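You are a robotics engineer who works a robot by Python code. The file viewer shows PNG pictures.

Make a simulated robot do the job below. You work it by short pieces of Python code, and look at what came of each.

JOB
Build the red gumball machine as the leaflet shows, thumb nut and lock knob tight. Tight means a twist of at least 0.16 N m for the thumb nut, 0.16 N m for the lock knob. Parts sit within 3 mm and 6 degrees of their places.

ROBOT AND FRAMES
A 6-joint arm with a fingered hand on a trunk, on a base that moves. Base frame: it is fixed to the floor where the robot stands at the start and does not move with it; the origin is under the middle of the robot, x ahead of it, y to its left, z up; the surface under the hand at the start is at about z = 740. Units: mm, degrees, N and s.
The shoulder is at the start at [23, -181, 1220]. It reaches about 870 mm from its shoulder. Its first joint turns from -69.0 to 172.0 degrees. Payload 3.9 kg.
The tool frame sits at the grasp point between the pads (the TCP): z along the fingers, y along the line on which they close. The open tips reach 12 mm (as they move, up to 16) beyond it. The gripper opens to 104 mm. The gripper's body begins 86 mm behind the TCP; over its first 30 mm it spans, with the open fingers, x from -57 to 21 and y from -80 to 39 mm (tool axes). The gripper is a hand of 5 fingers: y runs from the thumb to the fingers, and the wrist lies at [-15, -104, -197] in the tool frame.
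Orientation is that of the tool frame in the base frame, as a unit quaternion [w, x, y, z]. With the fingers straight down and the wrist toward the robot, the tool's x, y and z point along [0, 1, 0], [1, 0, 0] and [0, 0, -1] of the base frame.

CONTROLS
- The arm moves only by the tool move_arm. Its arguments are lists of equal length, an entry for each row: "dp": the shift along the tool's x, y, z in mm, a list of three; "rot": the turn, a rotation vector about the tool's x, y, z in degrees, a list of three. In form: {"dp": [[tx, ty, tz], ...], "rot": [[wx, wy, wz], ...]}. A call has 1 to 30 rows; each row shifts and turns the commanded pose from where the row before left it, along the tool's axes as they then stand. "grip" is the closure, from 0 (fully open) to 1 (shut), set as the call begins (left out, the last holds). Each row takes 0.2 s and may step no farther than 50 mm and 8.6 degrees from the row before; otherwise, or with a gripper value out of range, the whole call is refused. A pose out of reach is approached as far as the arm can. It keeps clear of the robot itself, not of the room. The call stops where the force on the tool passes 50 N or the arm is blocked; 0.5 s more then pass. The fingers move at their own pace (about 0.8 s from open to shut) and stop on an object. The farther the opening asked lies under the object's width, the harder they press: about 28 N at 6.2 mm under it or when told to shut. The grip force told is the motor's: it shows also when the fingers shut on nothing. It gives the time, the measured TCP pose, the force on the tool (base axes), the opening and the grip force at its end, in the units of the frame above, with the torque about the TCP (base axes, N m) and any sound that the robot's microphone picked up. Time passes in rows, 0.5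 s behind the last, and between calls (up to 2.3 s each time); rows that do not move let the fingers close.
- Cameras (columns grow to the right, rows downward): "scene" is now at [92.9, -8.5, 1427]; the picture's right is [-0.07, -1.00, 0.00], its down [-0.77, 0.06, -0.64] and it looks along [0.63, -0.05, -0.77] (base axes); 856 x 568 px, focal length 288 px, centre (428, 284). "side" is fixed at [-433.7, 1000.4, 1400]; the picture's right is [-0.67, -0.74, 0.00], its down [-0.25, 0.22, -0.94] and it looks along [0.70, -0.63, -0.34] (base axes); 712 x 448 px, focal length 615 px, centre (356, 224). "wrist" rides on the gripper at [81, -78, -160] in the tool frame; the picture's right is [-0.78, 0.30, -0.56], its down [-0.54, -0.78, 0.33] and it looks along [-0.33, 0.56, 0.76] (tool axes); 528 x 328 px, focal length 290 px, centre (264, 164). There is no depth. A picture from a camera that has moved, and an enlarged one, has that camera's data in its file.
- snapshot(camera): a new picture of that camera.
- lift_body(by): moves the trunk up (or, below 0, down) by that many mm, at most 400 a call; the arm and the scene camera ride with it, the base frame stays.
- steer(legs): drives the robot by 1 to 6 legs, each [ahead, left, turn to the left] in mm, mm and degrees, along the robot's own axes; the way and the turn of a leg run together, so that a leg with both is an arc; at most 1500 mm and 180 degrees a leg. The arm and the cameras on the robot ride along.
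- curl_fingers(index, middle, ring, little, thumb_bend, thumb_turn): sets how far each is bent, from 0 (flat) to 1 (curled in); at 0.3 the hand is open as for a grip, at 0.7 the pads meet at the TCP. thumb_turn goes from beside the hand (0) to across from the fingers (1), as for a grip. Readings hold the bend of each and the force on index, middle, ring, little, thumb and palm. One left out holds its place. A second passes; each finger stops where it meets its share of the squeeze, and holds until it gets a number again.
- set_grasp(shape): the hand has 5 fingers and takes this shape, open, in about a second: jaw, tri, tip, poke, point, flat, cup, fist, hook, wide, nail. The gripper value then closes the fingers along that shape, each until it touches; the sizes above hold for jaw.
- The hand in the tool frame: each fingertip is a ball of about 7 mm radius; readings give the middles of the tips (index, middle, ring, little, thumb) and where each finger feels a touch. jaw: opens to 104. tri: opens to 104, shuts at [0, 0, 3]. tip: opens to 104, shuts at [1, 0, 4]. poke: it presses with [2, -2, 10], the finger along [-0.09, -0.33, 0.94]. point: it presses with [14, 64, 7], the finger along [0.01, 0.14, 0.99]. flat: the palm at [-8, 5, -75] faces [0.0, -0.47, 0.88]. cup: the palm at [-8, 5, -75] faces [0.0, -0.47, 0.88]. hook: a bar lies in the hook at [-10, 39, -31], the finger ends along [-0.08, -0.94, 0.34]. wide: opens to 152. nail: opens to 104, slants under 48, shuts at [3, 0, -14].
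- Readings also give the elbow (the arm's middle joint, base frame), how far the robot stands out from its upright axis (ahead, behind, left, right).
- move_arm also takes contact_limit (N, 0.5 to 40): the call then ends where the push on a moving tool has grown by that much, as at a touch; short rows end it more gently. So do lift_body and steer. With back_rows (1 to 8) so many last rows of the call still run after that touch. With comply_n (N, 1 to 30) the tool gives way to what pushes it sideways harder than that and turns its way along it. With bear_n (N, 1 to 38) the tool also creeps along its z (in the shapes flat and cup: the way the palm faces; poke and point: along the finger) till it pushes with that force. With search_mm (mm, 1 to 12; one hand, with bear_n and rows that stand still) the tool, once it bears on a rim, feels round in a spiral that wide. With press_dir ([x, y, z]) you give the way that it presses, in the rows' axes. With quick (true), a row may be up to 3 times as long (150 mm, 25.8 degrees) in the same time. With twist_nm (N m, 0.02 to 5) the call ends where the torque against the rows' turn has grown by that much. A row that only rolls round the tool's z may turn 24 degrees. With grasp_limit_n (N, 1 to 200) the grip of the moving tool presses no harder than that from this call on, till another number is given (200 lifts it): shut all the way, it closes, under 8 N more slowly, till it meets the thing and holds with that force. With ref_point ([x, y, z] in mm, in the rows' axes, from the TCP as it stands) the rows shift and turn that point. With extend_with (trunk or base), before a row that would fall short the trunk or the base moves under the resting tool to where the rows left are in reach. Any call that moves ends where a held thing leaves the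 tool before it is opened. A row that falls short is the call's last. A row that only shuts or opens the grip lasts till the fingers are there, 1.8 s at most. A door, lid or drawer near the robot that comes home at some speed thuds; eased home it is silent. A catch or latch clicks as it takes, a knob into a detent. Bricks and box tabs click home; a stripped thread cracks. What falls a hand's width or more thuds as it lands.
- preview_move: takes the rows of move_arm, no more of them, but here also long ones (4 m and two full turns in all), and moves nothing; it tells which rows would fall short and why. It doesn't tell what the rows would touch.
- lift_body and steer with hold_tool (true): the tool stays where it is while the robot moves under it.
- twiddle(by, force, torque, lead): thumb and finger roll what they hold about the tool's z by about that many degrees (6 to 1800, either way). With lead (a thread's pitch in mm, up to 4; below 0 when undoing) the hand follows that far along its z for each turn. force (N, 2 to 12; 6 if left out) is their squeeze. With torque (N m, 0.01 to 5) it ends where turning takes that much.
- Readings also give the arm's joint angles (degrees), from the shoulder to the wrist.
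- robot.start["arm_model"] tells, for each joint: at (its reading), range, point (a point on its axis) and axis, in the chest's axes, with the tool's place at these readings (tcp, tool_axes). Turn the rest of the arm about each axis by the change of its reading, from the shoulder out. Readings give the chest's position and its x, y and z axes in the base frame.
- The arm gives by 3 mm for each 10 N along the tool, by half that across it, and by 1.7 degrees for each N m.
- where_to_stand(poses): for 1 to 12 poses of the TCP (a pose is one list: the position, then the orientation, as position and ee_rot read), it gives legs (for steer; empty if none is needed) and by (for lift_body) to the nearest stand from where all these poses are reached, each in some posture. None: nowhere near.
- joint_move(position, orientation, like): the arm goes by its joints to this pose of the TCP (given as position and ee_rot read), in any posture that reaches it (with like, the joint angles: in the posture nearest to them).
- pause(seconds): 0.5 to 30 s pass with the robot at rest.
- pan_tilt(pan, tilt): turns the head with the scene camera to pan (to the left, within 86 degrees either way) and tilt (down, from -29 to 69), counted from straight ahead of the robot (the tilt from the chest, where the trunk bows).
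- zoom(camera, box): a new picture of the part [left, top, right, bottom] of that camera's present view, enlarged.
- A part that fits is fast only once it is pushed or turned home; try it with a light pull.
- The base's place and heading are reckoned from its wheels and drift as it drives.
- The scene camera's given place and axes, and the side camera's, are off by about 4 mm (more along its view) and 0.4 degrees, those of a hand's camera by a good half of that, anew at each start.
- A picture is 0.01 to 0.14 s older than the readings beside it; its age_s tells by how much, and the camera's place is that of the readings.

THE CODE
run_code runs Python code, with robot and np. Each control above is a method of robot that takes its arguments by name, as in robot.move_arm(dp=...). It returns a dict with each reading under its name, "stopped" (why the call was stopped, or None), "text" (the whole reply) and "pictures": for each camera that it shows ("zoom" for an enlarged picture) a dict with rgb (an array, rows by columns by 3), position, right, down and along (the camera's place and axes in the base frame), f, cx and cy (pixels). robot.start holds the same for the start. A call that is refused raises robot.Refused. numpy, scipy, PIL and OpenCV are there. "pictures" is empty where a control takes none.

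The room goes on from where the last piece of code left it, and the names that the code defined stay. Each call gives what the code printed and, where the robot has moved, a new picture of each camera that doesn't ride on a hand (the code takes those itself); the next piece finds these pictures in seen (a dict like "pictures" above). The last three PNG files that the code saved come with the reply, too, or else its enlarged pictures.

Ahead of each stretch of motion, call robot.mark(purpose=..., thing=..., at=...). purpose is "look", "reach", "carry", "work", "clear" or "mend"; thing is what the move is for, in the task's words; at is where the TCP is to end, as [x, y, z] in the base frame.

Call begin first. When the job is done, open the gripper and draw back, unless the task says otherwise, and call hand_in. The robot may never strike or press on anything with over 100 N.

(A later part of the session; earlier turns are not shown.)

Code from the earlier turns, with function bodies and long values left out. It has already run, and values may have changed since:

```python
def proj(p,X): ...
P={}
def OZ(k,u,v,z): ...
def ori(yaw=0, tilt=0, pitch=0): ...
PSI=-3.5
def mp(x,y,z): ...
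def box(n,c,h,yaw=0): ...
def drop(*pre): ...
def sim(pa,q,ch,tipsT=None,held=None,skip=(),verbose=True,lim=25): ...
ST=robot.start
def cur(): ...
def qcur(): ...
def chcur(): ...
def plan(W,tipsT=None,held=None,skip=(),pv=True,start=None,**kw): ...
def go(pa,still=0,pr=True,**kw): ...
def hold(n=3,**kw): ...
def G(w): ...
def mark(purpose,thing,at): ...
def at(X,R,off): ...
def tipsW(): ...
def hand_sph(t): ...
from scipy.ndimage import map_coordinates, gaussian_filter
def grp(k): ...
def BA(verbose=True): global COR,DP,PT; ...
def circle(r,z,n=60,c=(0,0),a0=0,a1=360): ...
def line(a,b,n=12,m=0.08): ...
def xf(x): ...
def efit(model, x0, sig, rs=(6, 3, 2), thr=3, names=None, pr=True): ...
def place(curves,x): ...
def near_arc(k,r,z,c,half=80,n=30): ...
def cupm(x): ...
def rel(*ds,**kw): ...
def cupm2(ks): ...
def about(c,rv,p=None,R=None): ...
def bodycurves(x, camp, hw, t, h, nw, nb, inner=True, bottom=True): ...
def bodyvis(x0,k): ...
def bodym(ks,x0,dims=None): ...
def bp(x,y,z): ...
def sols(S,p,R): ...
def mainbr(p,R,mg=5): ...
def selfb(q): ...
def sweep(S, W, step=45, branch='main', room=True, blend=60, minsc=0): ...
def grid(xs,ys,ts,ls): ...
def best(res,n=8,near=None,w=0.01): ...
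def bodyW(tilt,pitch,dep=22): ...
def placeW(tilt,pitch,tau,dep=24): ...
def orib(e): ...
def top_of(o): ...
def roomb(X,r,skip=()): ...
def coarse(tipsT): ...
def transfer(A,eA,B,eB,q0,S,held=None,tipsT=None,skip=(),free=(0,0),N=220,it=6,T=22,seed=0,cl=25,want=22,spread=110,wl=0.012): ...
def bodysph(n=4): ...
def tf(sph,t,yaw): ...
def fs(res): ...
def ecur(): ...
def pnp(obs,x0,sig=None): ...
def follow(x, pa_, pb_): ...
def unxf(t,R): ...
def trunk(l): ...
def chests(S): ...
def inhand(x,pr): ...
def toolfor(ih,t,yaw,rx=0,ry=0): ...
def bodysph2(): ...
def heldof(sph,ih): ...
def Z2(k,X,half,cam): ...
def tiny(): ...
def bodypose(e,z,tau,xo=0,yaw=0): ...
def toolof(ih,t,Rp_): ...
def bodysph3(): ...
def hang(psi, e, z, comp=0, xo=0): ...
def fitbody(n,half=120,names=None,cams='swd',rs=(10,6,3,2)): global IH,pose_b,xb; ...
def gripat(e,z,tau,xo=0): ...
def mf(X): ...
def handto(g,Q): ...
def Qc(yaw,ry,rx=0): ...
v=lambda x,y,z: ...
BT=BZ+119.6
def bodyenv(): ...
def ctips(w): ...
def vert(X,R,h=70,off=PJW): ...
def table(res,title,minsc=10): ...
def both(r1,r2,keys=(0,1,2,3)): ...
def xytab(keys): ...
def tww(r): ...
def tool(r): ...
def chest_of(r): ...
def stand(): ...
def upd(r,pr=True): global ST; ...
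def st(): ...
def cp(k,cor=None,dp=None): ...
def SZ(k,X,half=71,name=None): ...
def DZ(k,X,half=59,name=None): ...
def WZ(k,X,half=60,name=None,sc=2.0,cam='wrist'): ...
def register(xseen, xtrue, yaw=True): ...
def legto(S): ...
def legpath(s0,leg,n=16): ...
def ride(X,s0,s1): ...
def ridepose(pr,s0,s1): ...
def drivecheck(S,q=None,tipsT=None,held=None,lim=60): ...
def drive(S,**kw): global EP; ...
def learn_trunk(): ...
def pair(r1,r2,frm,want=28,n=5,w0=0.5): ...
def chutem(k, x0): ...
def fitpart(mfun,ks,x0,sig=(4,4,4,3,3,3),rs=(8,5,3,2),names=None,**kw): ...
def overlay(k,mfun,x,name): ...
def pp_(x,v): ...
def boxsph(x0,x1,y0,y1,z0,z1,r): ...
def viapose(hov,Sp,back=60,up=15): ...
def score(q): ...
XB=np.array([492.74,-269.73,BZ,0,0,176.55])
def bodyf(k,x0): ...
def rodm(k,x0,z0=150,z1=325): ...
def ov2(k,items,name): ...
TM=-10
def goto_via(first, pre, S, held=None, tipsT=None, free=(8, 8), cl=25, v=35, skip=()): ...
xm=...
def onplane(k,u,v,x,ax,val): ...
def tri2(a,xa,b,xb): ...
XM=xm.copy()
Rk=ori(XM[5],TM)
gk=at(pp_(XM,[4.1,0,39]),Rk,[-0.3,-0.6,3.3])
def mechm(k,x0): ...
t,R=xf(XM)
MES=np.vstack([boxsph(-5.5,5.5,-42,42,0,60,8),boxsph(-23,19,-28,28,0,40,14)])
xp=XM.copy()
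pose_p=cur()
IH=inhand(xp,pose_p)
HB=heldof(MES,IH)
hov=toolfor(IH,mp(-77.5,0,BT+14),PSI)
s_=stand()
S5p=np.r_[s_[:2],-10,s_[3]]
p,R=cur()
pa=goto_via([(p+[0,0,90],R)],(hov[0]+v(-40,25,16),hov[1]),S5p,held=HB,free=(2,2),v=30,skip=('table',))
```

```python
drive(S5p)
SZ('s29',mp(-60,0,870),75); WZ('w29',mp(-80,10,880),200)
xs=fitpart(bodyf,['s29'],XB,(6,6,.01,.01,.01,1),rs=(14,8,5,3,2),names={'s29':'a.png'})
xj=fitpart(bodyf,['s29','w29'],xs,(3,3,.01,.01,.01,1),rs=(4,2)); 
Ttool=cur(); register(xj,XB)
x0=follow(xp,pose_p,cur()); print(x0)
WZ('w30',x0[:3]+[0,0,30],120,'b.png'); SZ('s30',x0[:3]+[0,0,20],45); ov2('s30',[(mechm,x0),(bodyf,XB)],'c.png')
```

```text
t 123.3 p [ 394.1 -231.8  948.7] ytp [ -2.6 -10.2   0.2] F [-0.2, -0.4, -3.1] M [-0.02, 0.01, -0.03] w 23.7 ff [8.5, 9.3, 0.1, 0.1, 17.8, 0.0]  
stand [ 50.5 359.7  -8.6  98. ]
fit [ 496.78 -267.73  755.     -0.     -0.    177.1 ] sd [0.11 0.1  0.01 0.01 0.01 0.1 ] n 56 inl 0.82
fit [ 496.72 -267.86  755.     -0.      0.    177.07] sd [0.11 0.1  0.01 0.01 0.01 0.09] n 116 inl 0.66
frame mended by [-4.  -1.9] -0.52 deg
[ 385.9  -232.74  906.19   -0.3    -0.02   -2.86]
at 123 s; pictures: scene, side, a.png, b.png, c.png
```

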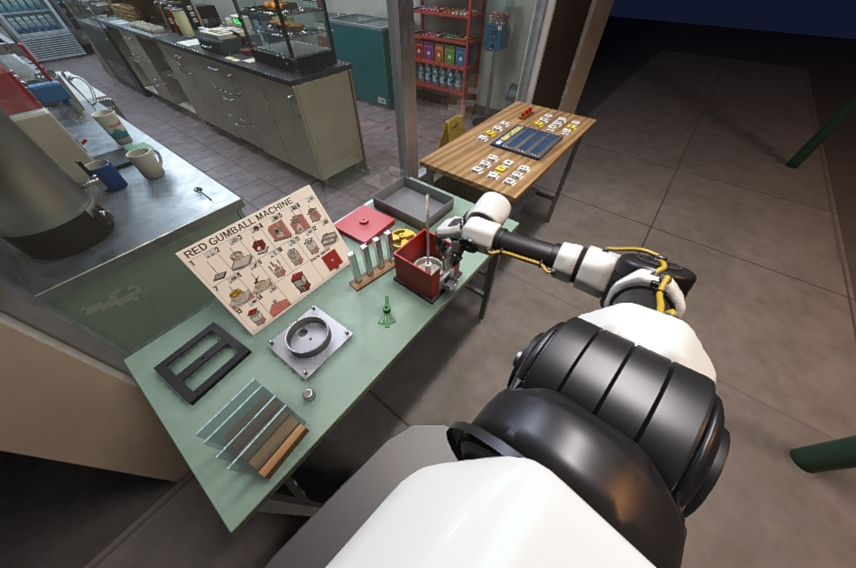

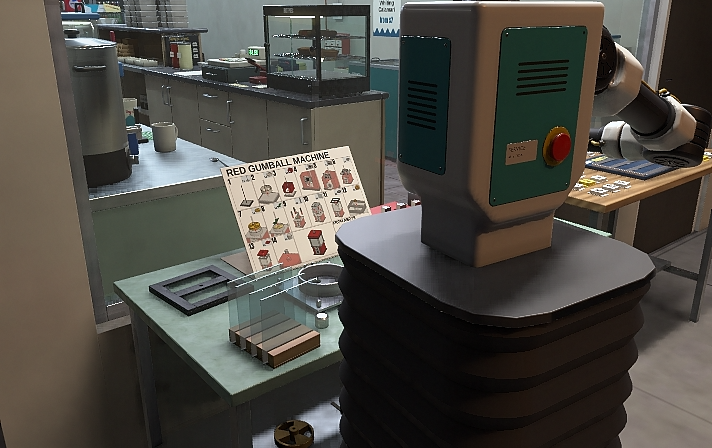

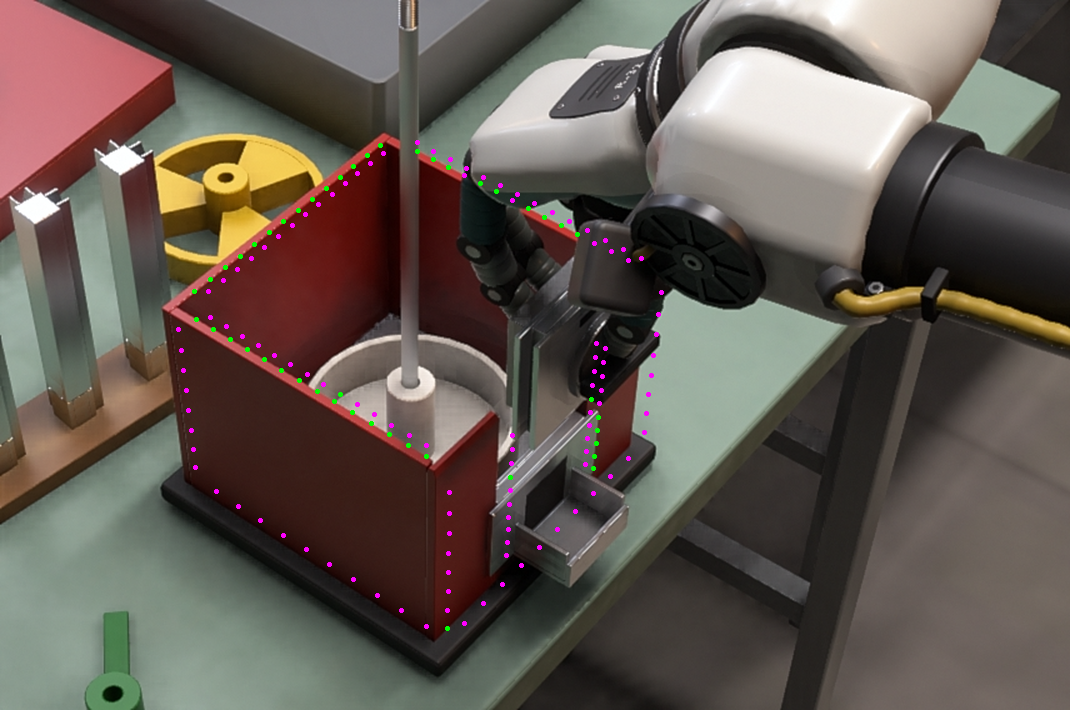

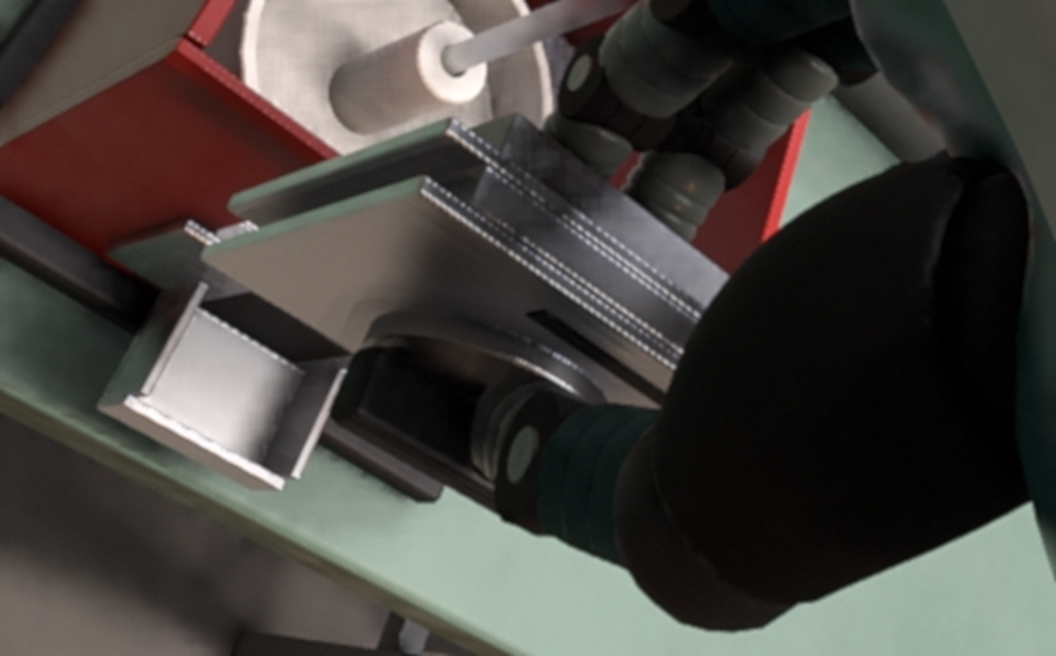

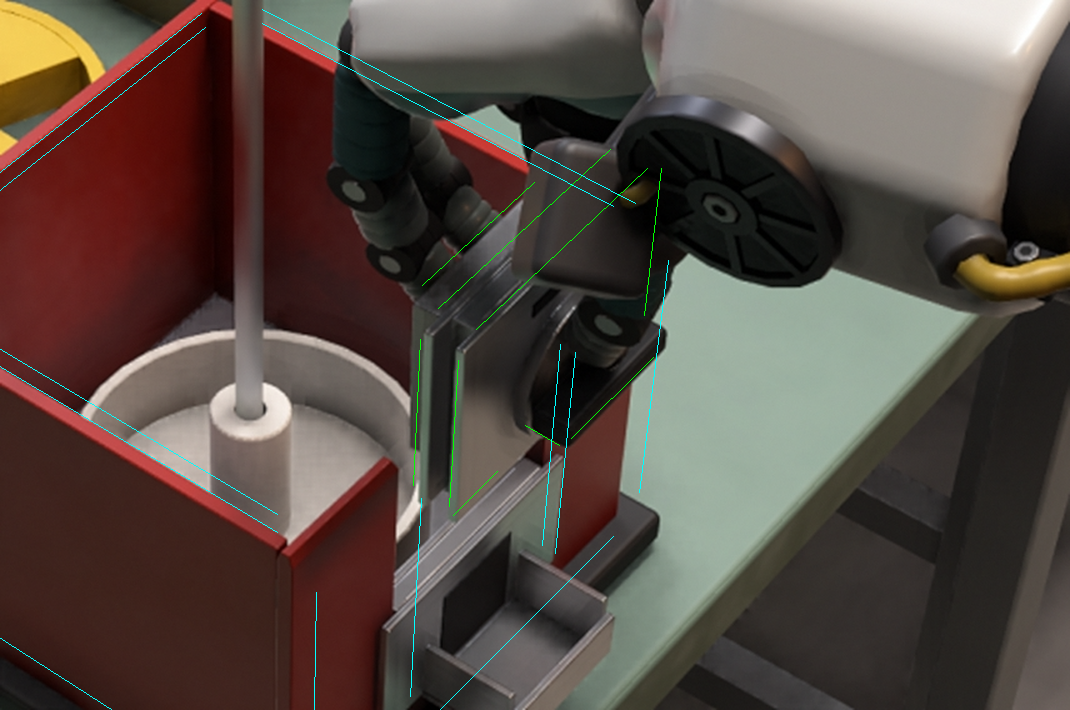

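```python
def gradim(k,s_=1.2):
    im=gaussian_filter(np.asarray(P[k]['rgb'],float),(s_,s_,0)); gy,gx=np.gradient(im,axis=(0,1)); return gx,gy
def wide(mfun,ks,x0,rng=18,step=1.0,yaws=(0,),pr=True):
    x0=np.array(x0,float); d_=np.arange(-rng,rng+.01,step); D=np.stack(np.meshgrid(d_,d_,indexing='ij'),-1).reshape(-1,2); bs=-1
    GI={k:gradim(k) for k in ks}
    for a in yaws:
        x=x0+[0,0,0,0,0,a]; sc=np.zeros(len(D))
        for k in ks:
            c=cp(k); L=place(mfun(k,x),x); X=np.vstack([l[0] for l in L]); T=np.vstack([l[1] for l in L]); t=proj(c,X+0.1*T)-proj(c,X); t/=np.linalg.norm(t,axis=1,keepdims=True); n=np.c_[-t[:,1],t[:,0]]
            u=proj(c,(X[None]+np.c_[D,np.zeros(len(D))][:,None]).reshape(-1,3)).reshape(len(D),-1,2); gx,gy=GI[k]; h,w=gx.shape[:2]
            ok=(u[...,0]>=0)&(u[...,0]<w)&(u[...,1]>=0)&(u[...,1]<h); iu=np.clip(u[...,0].astype(int),0,w-1); iv=np.clip(u[...,1].astype(int),0,h-1)
            gn=np.linalg.norm(gx[iv,iu]*n[None,:,0,None]+gy[iv,iu]*n[None,:,1,None],axis=-1); gt=np.linalg.norm(gx[iv,iu]*t[None,:,0,None]+gy[iv,iu]*t[None,:,1,None],axis=-1)
            sc+=(np.sqrt(np.clip(gn-2*gt,0,15))*ok).mean(1)
        if sc.max()>bs: bs=sc.max(); bx=x+np.r_[D[sc.argmax()],0,0,0,0]; far=sc[np.linalg.norm(D-D[sc.argmax()],axis=1)>3].max()
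    if pr: print('wide',bx,'score %.2f next %.2f'%(bs,far))
    return bx
def regbody(ks,mfun=None,names=None,rng=20):
    mfun=mfun or bodyf
    x=wide(mfun,ks[:1],XB,rng,yaws=(-1,0,1)); x=fitpart(mfun,ks,x,(3,3,.01,.01,.01,1),rs=(3,2,2),names=names); register(x,XB); return x
regbody(['s29','w29'],names={'s29':'a.png'})
x0=follow(xp,pose_p,cur()); print(x0,stand())
CW=[((-5.5,42,60),(421,191)),((-3.2,42,60),(428,177)),((-5.5,42,0),(202,258)),((-3.2,42,0),(206,247)),((5.5,42,60),(455,117)),((5.5,42,0),(233,195)),((18.7,27.5,50.5),(518,113)),((-5.5,-30,60),(0,0))][:-1]
CS=[((-5.5,42,0),(456,521)),((5.5,42,0),(421,499)),((5.5,42,60),(426,328)),((-5.5,42,60),(462,350)),((18.7,27.5,50.5),(413,296))]
xa=pnp([('w30',X,u) for X,u in CW],x0,[3,3,.5,2,2,2]); xb_=pnp([('s30',X,u) for X,u in CS],x0,[3,3,.3,1,1,1])
xe=fitpart(mechm,['w30'],xa,(2,2,.5,2,2,2),rs=(3,2),names={'w30':'b.png'})
```

```text
wide [ 497.74 -264.73  755.      0.      0.    176.55] score 2.40 next 1.76
fit [ 497.64 -265.42  755.     -0.      0.    176.79] sd [0.08 0.08 0.01 0.01 0.01 0.05] n 212 inl 0.77
frame mended by [-4.9 -4.3] -0.24 deg
[ 381.14 -236.58  906.19   -0.3    -0.02   -3.11] [ 50.01 359.42  -9.41  98.  ]
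pnp [ 380.63 -237.88  905.88   -0.82   -0.19   -1.67] res 4.8
pnp [ 380.23 -237.82  906.2    -1.24    0.28   -2.73] res 2.1
fit [ 380.79 -237.79  903.16    0.35    0.89   -1.91] sd [0.15 0.32 0.38 0.3  0.15 0.21] n 48 inl 0.90
at 123 s; pictures: a.png, b.png
```

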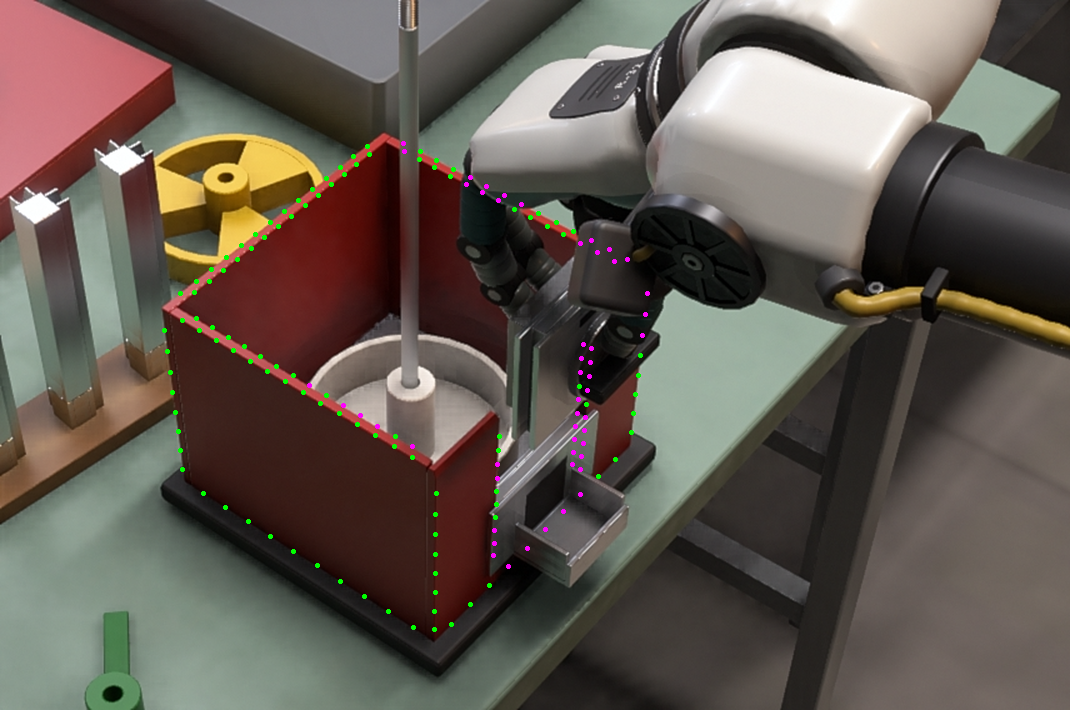

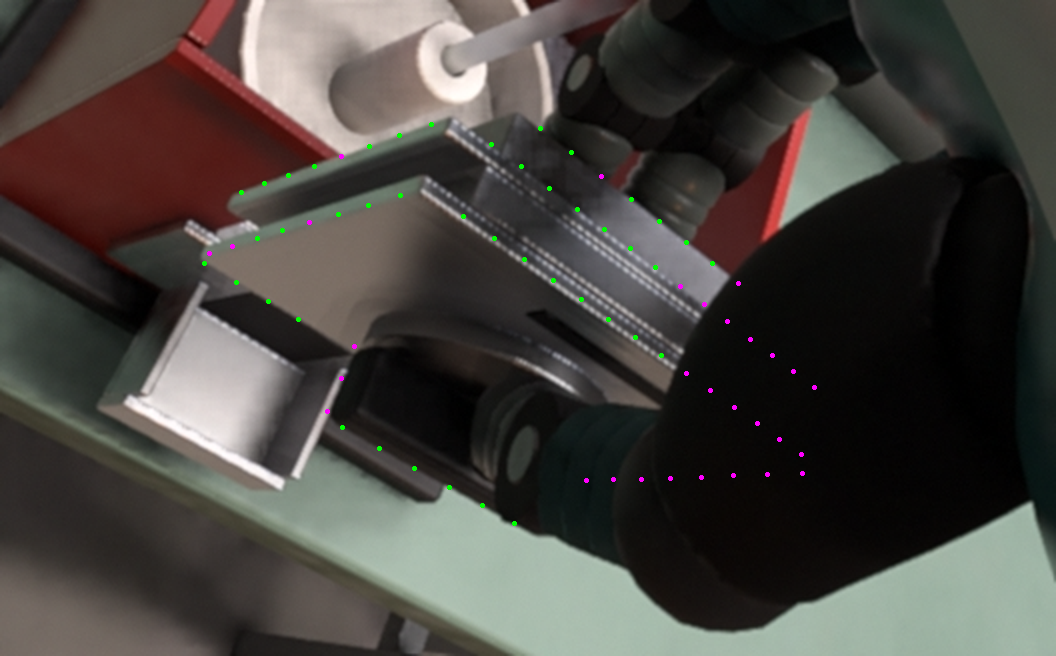

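```python
xp=np.array([380.5,-237.8,905.5,-0.5,0.2,-2.4]); pose_p=cur(); IH=inhand(xp,pose_p)
hov=toolfor(IH,pp_(XB,[77.55,0,119.6+5]),XB[5]-180)
pa=plan([(hov[0]+[0,0,14],hov[1],15),hov],held=heldof(MES,IH),pv=False,v=15,v0=5,v1=3)
go(pa)
WZ('w31',mp(-77,20,885),110); SZ('s31',mp(-77,10,885),40)
xt=np.r_[pp_(XB,[77.55,0,119.6+5]),0,0,XB[5]-180]; print(follow(xp,pose_p,cur()),xt)
ov2('w31',[(mechm,xt),(bodyf,XB)],'a.png'); ov2('s31',[(mechm,xt),(bodyf,XB)],'b.png')
```

```text
rows 5 err 0.0 dq 6 |q6| 46 self 161 marg [ 54.  74.  44. 113.  59. 160.] end [  7.  51.  85.  48. -55. -12.] {'arm': {}, 'hand': {'rod': 18.3}, 'held': {'bodyf1': 4.8, 'bodyf-1': 4.9}}
t 125.4 p [ 419.7 -263.   921.1] ytp [ -4.2 -10.    0.1] F [-0.5, -0.2, -3.1] M [0.01, 0.0, 0.02] w 23.7 ff [9.1, 8.6, 0.0, 0.0, 17.7, 0.0]  
[ 414.39 -263.92  877.91   -0.25    0.37   -3.23] [ 415.33 -265.06  879.6     0.      0.     -3.45]
at 125 s; pictures: scene, side, a.png, b.png
```

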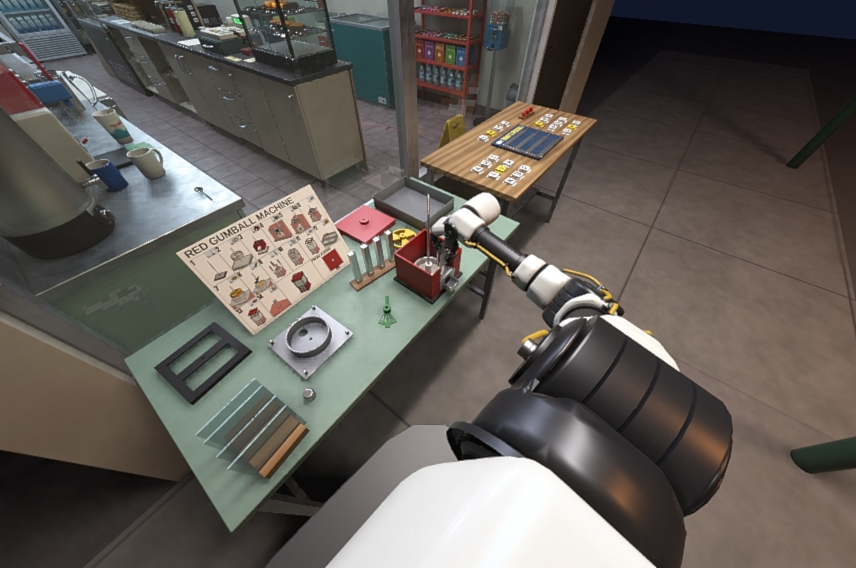

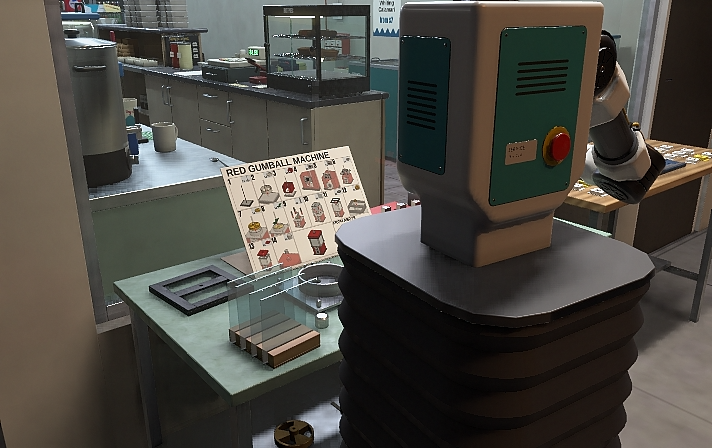

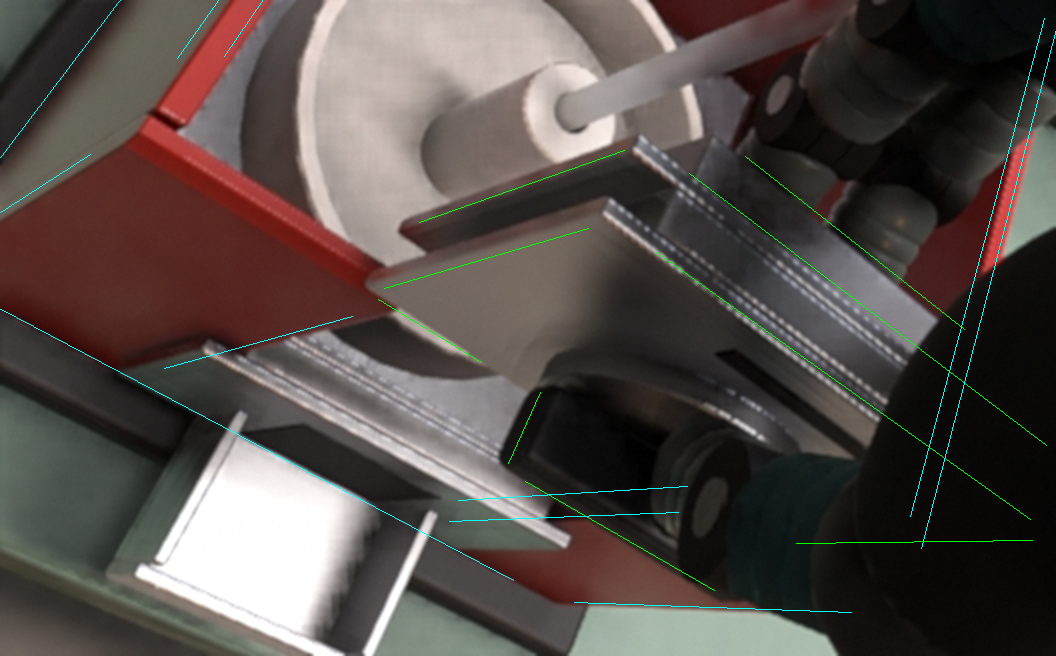

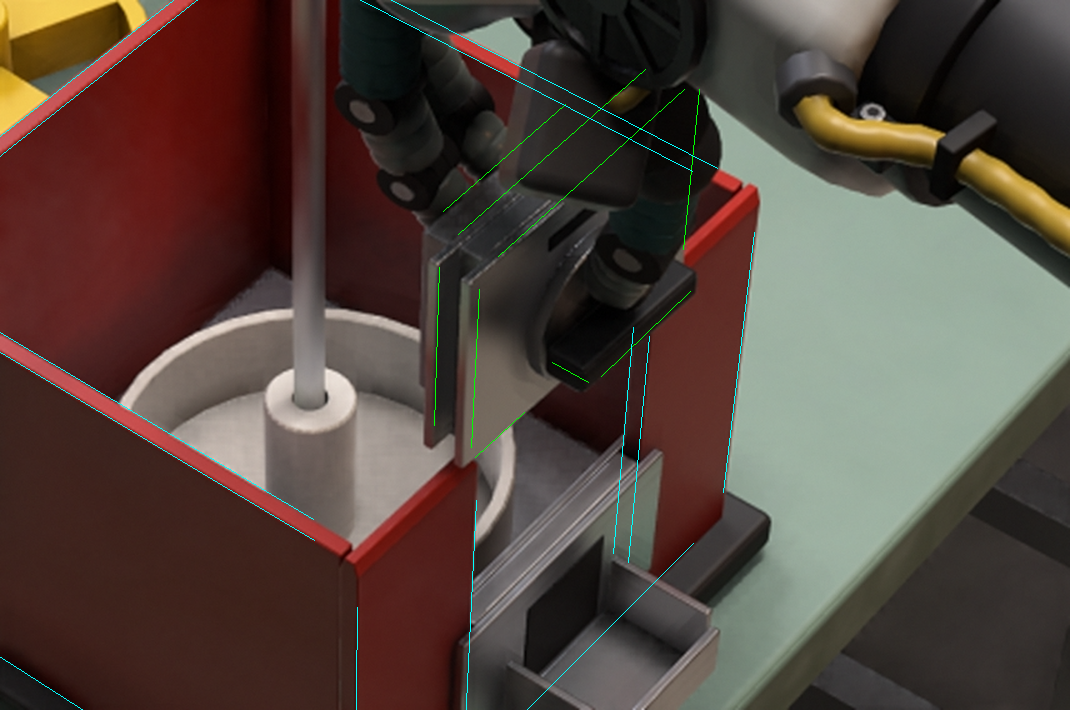

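```python
x0=follow(xp,pose_p,cur())
CW=[((-5.5,42,60),(602,212)),((-3.2,42,60),(609,198)),((-5.5,42,0),(366,286)),((5.5,42,60),(642,134)),((5.5,42,0),(403,221)),((18.7,27.5,50.5),(714,134))]
CS=[((-5.5,42,0),(461,467)),((5.5,42,0),(425,443)),((5.5,42,60),(429,265)),((-5.5,42,60),(468,287))]
def relto(x,xref): t,R=xf(xref); return R.T@(x[:3]-t)
for k,C in (('w31',CW),('s31',CS)):
    xa=pnp([(k,X,u) for X,u in C],x0,[3,3,.5,1,1,1]); xbb=fitpart(bodyf,[k],XB,(2,2,.01,.01,.01,.2),rs=(5,3,2))
    print(k,'left groove in body frame',relto(np.r_[pp_(xa,[0,38,0])],xbb),'(want 77.55,-38) middle',relto(xa,xbb))
```

```text
pnp [ 416.32 -265.04  877.9    -0.41   -0.27   -4.1 ] res 2.9
fit [ 492.64 -271.05  755.     -0.     -0.    176.45] sd [0.09 0.11 0.01 0.01 0.01 0.06] n 47 inl 0.74
w31 left groove in body frame [ 76.18 -39.26 122.64] (want 77.55,-38) middle [ 76.55  -1.26 122.9 ]
pnp [ 417.42 -264.67  877.93   -1.71   -0.78   -3.68] res 2.9
fit [ 492.67 -269.97  755.     -0.     -0.    176.48] sd [0.08 0.08 0.01 0.01 0.01 0.06] n 77 inl 0.57
s31 left groove in body frame [ 75.31 -38.66 121.83] (want 77.55,-38) middle [ 75.43  -0.68 122.93]
at 125 s; pictures: none, as the robot has not moved
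```

```python
r=go(rel((*v(-1.6,-0.9,0),0.5),(0,0,-22),v=4,v0=2,v1=4,acc=1),contact_limit=4)
if not r['stopped']:
    pa=rel([0,0,-48],v=6,v0=4,v1=1.5,acc=0.8); sim(pa,qcur(),chcur(),ST['fingertips']); r=go(pa,contact_limit=4)
x0=follow(xp,pose_p,cur()); print(x0)
WZ('w32',x0[:3]+[0,0,30],150); SZ('s32',x0[:3]+[0,0,15],45)
xt=np.r_[pp_(XB,[77.55,0,58]),0,0,XB[5]-180]
ov2('w32',[(mechm,xt),(bodyf,XB)],'a.png')
```

```text
t 127.0 p [ 418.5 -265.3  915.9] ytp [ -4.4 -10.1   0.2] F [0.5, 0.7, -0.6] M [-0.04, 0.0, 0.0] w 24.0 ff [8.8, 9.8, 0.1, 0.1, 18.4, 0.1] STOP:stopped in row 6: the force on the tool changed by as much as was asked; the commanded pose now lies on the ro 
[ 413.23 -266.25  872.7    -0.33    0.28   -3.38]
at 127 s; pictures: scene, side, a.png
```

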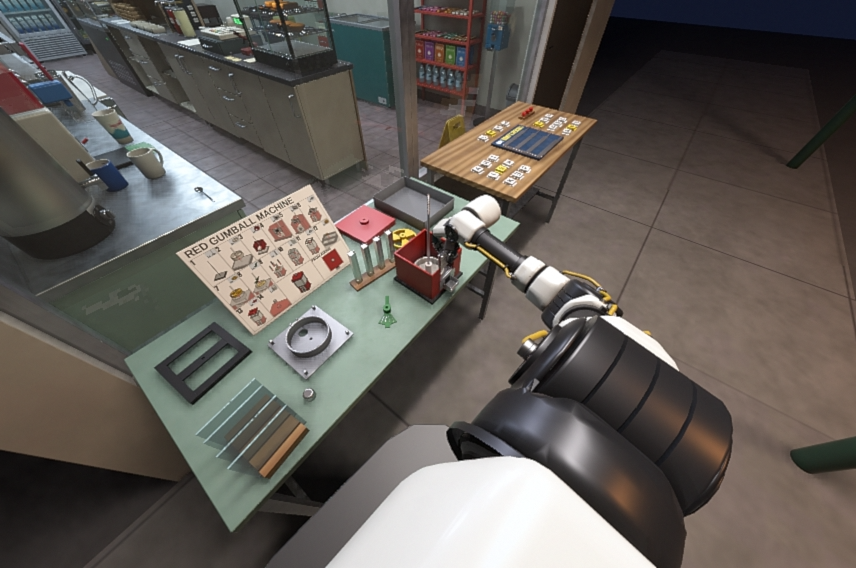

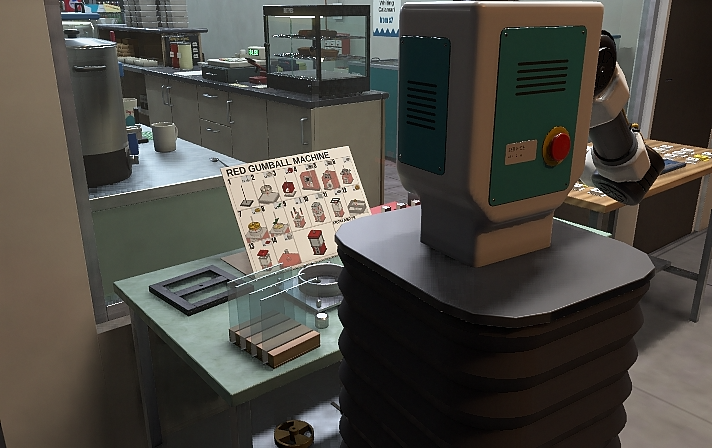

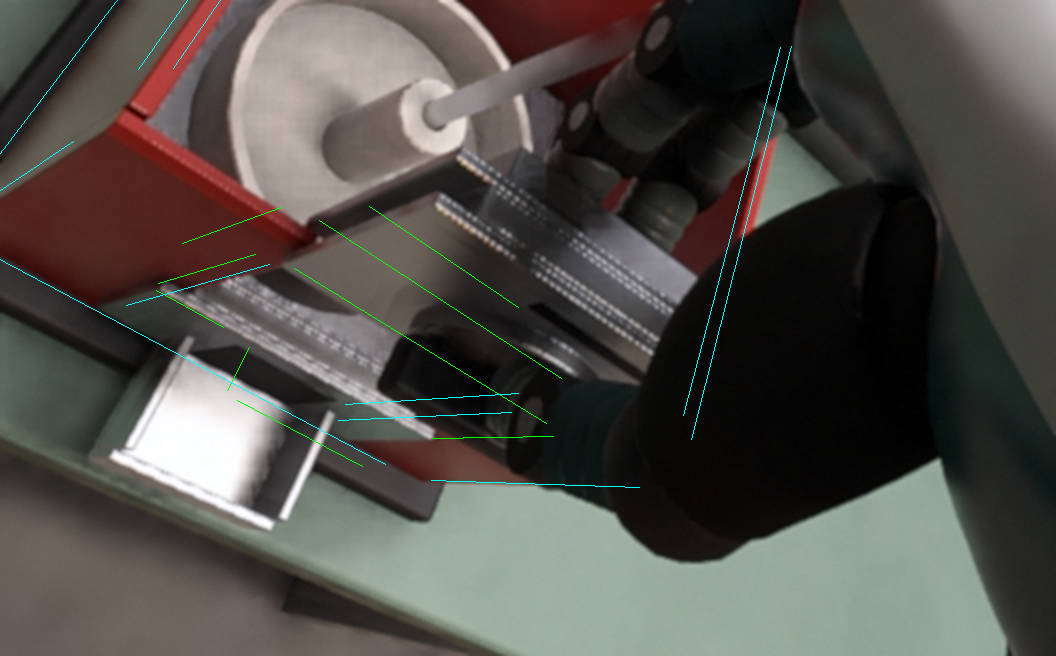

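```python
import inspect
st()
names=[n for n,o in globals().items() if inspect.isfunction(o)]
print(names)
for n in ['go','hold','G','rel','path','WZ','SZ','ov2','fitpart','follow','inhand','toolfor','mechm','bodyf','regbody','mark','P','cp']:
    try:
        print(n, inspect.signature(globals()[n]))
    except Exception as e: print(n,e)
print(xp,pose_p)
```

```text
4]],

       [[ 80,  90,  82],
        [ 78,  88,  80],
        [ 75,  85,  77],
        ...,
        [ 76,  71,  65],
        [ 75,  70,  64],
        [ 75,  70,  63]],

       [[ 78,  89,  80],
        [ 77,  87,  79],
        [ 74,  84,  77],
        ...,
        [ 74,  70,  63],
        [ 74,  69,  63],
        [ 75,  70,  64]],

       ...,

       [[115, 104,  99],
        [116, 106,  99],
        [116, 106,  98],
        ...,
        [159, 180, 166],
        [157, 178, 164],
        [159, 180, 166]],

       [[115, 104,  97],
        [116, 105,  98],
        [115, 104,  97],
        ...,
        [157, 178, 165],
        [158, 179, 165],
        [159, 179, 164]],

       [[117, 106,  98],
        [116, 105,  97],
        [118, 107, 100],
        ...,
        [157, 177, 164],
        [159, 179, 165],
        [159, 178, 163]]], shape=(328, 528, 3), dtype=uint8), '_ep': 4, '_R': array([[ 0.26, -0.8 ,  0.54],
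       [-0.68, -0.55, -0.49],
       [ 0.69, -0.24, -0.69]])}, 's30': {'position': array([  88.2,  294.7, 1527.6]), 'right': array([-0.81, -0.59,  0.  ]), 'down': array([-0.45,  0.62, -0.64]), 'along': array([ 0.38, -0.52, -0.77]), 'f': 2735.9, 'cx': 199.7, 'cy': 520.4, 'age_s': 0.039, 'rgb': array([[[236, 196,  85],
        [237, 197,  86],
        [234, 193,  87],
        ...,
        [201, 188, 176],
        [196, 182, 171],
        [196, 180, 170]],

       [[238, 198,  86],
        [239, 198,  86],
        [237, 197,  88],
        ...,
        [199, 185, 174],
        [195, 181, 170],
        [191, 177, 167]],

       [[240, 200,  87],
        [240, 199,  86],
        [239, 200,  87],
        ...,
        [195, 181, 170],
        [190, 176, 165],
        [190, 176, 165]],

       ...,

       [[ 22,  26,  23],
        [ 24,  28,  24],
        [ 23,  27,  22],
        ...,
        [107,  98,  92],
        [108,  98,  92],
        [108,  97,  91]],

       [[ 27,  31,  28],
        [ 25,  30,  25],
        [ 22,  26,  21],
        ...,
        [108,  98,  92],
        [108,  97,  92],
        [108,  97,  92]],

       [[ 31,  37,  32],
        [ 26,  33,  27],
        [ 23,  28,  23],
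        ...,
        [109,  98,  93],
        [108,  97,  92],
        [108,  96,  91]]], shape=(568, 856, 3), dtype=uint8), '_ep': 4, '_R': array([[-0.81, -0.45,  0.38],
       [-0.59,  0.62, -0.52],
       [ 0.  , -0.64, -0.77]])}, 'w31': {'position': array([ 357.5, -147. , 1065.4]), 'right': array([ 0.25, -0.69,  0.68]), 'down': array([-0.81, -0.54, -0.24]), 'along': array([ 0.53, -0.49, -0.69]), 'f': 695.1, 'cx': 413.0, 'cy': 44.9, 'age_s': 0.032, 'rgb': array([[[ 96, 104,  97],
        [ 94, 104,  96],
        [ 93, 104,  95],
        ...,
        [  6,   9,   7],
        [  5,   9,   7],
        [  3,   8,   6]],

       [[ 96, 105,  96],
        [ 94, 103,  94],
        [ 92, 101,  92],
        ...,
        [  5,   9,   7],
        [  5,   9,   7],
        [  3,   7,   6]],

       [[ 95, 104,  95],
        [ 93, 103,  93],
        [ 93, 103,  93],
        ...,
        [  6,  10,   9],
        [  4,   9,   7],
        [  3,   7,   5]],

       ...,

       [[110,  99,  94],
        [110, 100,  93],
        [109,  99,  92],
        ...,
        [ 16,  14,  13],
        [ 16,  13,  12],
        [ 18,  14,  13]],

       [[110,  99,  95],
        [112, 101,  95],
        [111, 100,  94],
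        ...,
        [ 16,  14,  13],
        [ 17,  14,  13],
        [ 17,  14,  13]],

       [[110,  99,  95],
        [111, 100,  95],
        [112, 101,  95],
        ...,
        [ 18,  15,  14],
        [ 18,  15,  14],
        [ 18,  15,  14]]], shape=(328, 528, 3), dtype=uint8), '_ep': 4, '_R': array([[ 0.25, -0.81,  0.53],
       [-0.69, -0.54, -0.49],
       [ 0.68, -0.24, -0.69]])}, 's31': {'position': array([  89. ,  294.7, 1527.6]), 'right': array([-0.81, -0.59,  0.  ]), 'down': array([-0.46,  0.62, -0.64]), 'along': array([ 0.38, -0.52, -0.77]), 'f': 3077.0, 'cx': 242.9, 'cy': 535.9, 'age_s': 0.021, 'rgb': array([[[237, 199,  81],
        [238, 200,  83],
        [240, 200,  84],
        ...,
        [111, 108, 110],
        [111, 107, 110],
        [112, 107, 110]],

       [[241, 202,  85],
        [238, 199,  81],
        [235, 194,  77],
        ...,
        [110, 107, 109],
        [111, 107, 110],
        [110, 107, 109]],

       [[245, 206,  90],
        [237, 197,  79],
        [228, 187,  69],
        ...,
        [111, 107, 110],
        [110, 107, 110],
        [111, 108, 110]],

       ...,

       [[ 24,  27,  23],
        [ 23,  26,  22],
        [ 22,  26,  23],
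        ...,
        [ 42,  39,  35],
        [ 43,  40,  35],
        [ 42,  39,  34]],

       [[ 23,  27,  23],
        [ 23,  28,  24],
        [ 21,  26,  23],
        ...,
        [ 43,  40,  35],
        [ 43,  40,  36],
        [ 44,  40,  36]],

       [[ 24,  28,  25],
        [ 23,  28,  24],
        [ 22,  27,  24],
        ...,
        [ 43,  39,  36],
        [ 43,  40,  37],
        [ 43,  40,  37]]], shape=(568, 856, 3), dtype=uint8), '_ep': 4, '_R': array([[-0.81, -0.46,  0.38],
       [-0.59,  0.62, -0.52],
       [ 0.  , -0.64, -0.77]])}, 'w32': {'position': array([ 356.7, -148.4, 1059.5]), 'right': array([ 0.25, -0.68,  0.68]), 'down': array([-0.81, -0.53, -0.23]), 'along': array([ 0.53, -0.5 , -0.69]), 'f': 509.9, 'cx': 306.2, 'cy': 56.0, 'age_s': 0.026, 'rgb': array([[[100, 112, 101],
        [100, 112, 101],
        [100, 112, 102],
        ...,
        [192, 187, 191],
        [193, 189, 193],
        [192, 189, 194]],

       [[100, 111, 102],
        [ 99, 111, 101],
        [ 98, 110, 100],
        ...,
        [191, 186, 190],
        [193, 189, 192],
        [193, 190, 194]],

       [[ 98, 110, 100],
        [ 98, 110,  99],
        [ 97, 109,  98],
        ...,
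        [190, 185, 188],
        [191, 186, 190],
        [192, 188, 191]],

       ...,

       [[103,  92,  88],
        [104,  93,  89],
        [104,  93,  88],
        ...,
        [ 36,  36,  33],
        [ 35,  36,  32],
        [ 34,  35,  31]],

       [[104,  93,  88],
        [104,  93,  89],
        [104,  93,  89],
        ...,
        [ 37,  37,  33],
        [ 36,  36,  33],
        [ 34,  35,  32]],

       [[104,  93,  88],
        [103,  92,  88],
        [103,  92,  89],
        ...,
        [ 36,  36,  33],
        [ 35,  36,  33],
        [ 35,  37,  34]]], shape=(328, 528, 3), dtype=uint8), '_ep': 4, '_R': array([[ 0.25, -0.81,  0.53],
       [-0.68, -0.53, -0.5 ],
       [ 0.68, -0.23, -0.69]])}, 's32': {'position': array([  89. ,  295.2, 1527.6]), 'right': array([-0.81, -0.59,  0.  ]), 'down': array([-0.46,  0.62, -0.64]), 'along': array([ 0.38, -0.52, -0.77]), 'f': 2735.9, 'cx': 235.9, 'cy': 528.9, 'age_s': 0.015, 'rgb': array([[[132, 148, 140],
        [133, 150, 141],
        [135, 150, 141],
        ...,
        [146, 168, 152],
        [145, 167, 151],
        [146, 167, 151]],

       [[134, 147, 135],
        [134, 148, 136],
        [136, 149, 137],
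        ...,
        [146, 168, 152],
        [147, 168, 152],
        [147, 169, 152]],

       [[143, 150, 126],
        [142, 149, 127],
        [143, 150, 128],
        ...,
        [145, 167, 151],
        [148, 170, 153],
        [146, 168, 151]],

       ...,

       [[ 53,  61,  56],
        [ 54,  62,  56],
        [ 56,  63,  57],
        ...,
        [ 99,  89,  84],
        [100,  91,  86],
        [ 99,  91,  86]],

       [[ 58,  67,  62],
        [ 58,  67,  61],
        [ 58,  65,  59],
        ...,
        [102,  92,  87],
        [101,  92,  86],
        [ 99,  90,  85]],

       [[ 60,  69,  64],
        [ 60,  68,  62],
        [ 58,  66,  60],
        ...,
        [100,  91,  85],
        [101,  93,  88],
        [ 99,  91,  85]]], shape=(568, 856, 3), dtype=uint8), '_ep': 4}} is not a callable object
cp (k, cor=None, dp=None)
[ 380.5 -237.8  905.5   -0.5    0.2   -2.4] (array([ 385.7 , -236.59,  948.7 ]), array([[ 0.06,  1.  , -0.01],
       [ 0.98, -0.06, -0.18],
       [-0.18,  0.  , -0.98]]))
at 127 s; pictures: none, as the robot has not moved
```

```python
st()
names=[n for n,o in list(globals().items()) if inspect.isfunction(o)]
out=[]
for n in names:
    try: out.append(n+str(inspect.signature(globals()[n]))[:110])
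    except Exception as e: pass
print('; '.join(out))
print(list(P.keys())[-12:])
```

```text
t 127.0 p [ 418.5 -265.3  915.9] ytp [ -4.4 -10.1   0.2] F [0.5, 0.7, -0.6] M [-0.04, 0.0, 0.0] w 24.0 ff [8.8, 9.8, 0.1, 0.1, 18.4, 0.1] STOP:stopped in row 6: the force on the tool changed by as much as was asked; the commanded pose now lies on the ro 
save(p, name, scale=1); Z(cam, box, name=None, scale=1.5); least_squares(fun, x0, jac='2-point', bounds=(-inf, inf), method='trf', ftol=1e-08, xtol=1e-08, gtol=1e-08, x_scale=None, l; camR(p); ray(p, u, v); onz(p, u, v, z); proj(p, X); tri(rays); s(k, u, v); d(k, u, v); v(x, y, z); tool(r); camof(k); cp(k, cor=None, dp=None); ob(n, *a, sig=1.5); BA(verbose=True); RY(k, u, v); OZ(k, u, v, z); TR(*a); PJ(k, X); ZAT(k, u, v, xy); quad(n, pts); rodr(a, t); chest_of(r); fk(q, ch=None, allp=False); ik(p, R, q0, ch=None, it=60); ori(yaw=0, tilt=0, pitch=0); quat(R); pose(p, R); yawscan(p, tilt=0, pitch=0, ch=None); fkb(q); ikb(p, R, q0, it=40, mg=0); Rz(a); chests(S); reach(S, p, R, q0=None, mg=4); fmap(p, R); show(title, m); mp(x, y, z); wrap(a); arm3(W, br); ikall(pl, Rl, mg=3, refine=False); loc(S, p, R); seg(a, b, r0, r1=None, n=None); hand_sph(t); arm_sph(q, ch); draw(k, sph=None, pts=None, lines=None, name='a.png', col=(0, 255, 0), im=None, crop=None); tw(sph, p, R); circ(k, pts, z); box(n, c, h, yaw=0); cyl(n, xy, r, z0, z1); tube(n, xy, r0, r1, z0, z1); walls(n, c, hw, t, z0, z1, yaw); drop(*pre); sdf(X, o); clear(sph, skip=(), lim=25); dense(W, blend=0); path(W, v=35, blend=60, v0=10, v1=6, acc=9); rows(pa); chS(S); ik1(p, R, q, ch); selfcl(A, ch); sim(pa, q, ch, tipsT=None, held=None, skip=(), verbose=True, lim=25); jtips(w); upd(r, pr=True); eul(R); st(); cur(); qcur(); chcur(); plan(W, tipsT=None, held=None, skip=(), pv=True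, start=None, **kw); go(pa, still=0, pr=True, **kw); hold(n=3, **kw); G(w); mark(purpose, thing, at); ttips(w); at(X, R, off); WZ(k, X, half=60, name=None, sc=2.0, cam='wrist'); SZ(k, X, half=71, name=None); DZ(k, X, half=59, name=None); tipsW(); camT(k, r=None); _hs(tipsT); ringsph(r, z, rad, n=24, c=(0, 0)); toT(sph, p=None, R=None); map_coordinates(input, coordinates, output=None, order=3, mode='constant', cval=0.0, prefilter=True); gaussian_filter(input, sigma, order=0, output=None, mode='reflect', cval=0.0, truncate=4.0, *, radius=None, axes=None); grp(k); circle(r, z, n=60, c=(0, 0), a0=0, a1=360); line(a, b, n=12, m=0.08); xf(x); efit(model, x0, sig, rs=(6, 3, 2), thr=3, names=None, pr=True); place(curves, x); near_arc(k, r, z, c, half=80, n=30); cupm(x); rel(*ds, **kw); cupm2(ks); about(c, rv, p=None, R=None); bodycurves(x, camp, hw, t, h, nw, nb, inner=True, bottom=True); bodyvis(x0, k); bodym(ks, x0, dims=None); bp(x, y, z); sols(S, p, R); mainbr(p, R, mg=5); selfb(q); score(q); sweep(S, W, step=45, branch='main', room=True, blend=60, minsc=0); grid(xs, ys, ts, ls); best(res, n=8, near=None, w=0.01); stand(); bodyW(tilt, pitch, dep=22); placeW(tilt, pitch, tau, dep=24); orib(e); top_of(o); roomb(X, r, skip=()); coarse(tipsT); transfer(A, eA, B, eB, q0, S, held=None, tipsT=None, skip=(), free=(0, 0), N=220, it=6, T=22, seed=0, cl=25, want=22, ; bodysph(n=4); tf(sph, t, yaw); fs(res); ecur(); pnp(obs, x0, sig=None); follow(x, pa_, pb_); unxf(t, R); trunk(l); inhand(x, pr); toolfor(ih, t, yaw, rx=0, ry=0); bodysph2(); heldof(sph, ih); Z2(k, X, half, cam); tiny(); fitbody(n, half=120, names=None, cams='swd', rs=(10, 6, 3, 2)); bodypose(e, z, tau, xo=0, yaw=0); toolof(ih, t, Rp_); bodysph3(); hang(psi, e, z, comp=0, xo=0); gripat(e, z, tau, xo=0); mf(X); handto(g, Q);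 Qc(yaw, ry, rx=0); bodyenv(); ctips(w); vert(X, R, h=70, off=array([ 0. , -0.5,  3.5])); table(res, title, minsc=10); both(r1, r2, keys=(0, 1, 2, 3)); xytab(keys); f(r); tww(r); _WZ(k, X, half=60, name=None, sc=2.5, cam='wrist'); register(xseen, xtrue, yaw=True); legto(S); legpath(s0, leg, n=16); ride(X, s0, s1); ridepose(pr, s0, s1); drivecheck(S, q=None, tipsT=None, held=None, lim=60); drive(S, **kw); learn_trunk(); pair(r1, r2, frm, want=28, n=5, w0=0.5); chutem(k, x0); fitpart(mfun, ks, x0, sig=(4, 4, 4, 3, 3, 3), rs=(8, 5, 3, 2), names=None, **kw); overlay(k, mfun, x, name); pp_(x, v); boxsph(x0, x1, y0, y1, z0, z1, r); viapose(hov, Sp, back=60, up=15); bodyf(k, x0); rodm(k, x0, z0=150, z1=325); ov2(k, items, name); goto_via(first, pre, S, held=None, tipsT=None, free=(8, 8), cl=25, v=35, skip=()); onplane(k, u, v, x, ax, val); tri2(a, xa, b, xb); mechm(k, x0); gradim(k, s_=1.2); wide(mfun, ks, x0, rng=18, step=1.0, yaws=(0,), pr=True); regbody(ks, mfun=None, names=None, rng=20); relto(x, xref)
['w26', 's26', 'w27', 'w28', 's29', 'w29', 'w30', 's30', 'w31', 's31', 'w32', 's32']
at 127 s; pictures: none, as the robot has not moved
```

```python
X=mp(-78,0,880)
print(X)
WZ('w33',X,half=55,name='w33.png'); SZ('s33',X,half=40,name='s33.png'); DZ('d33',X,half=50,name='d33.png')
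```

```text
[ 414.99 -265.27  880.  ]
at 127 s; pictures: w33.png, s33.png, d33.png
```

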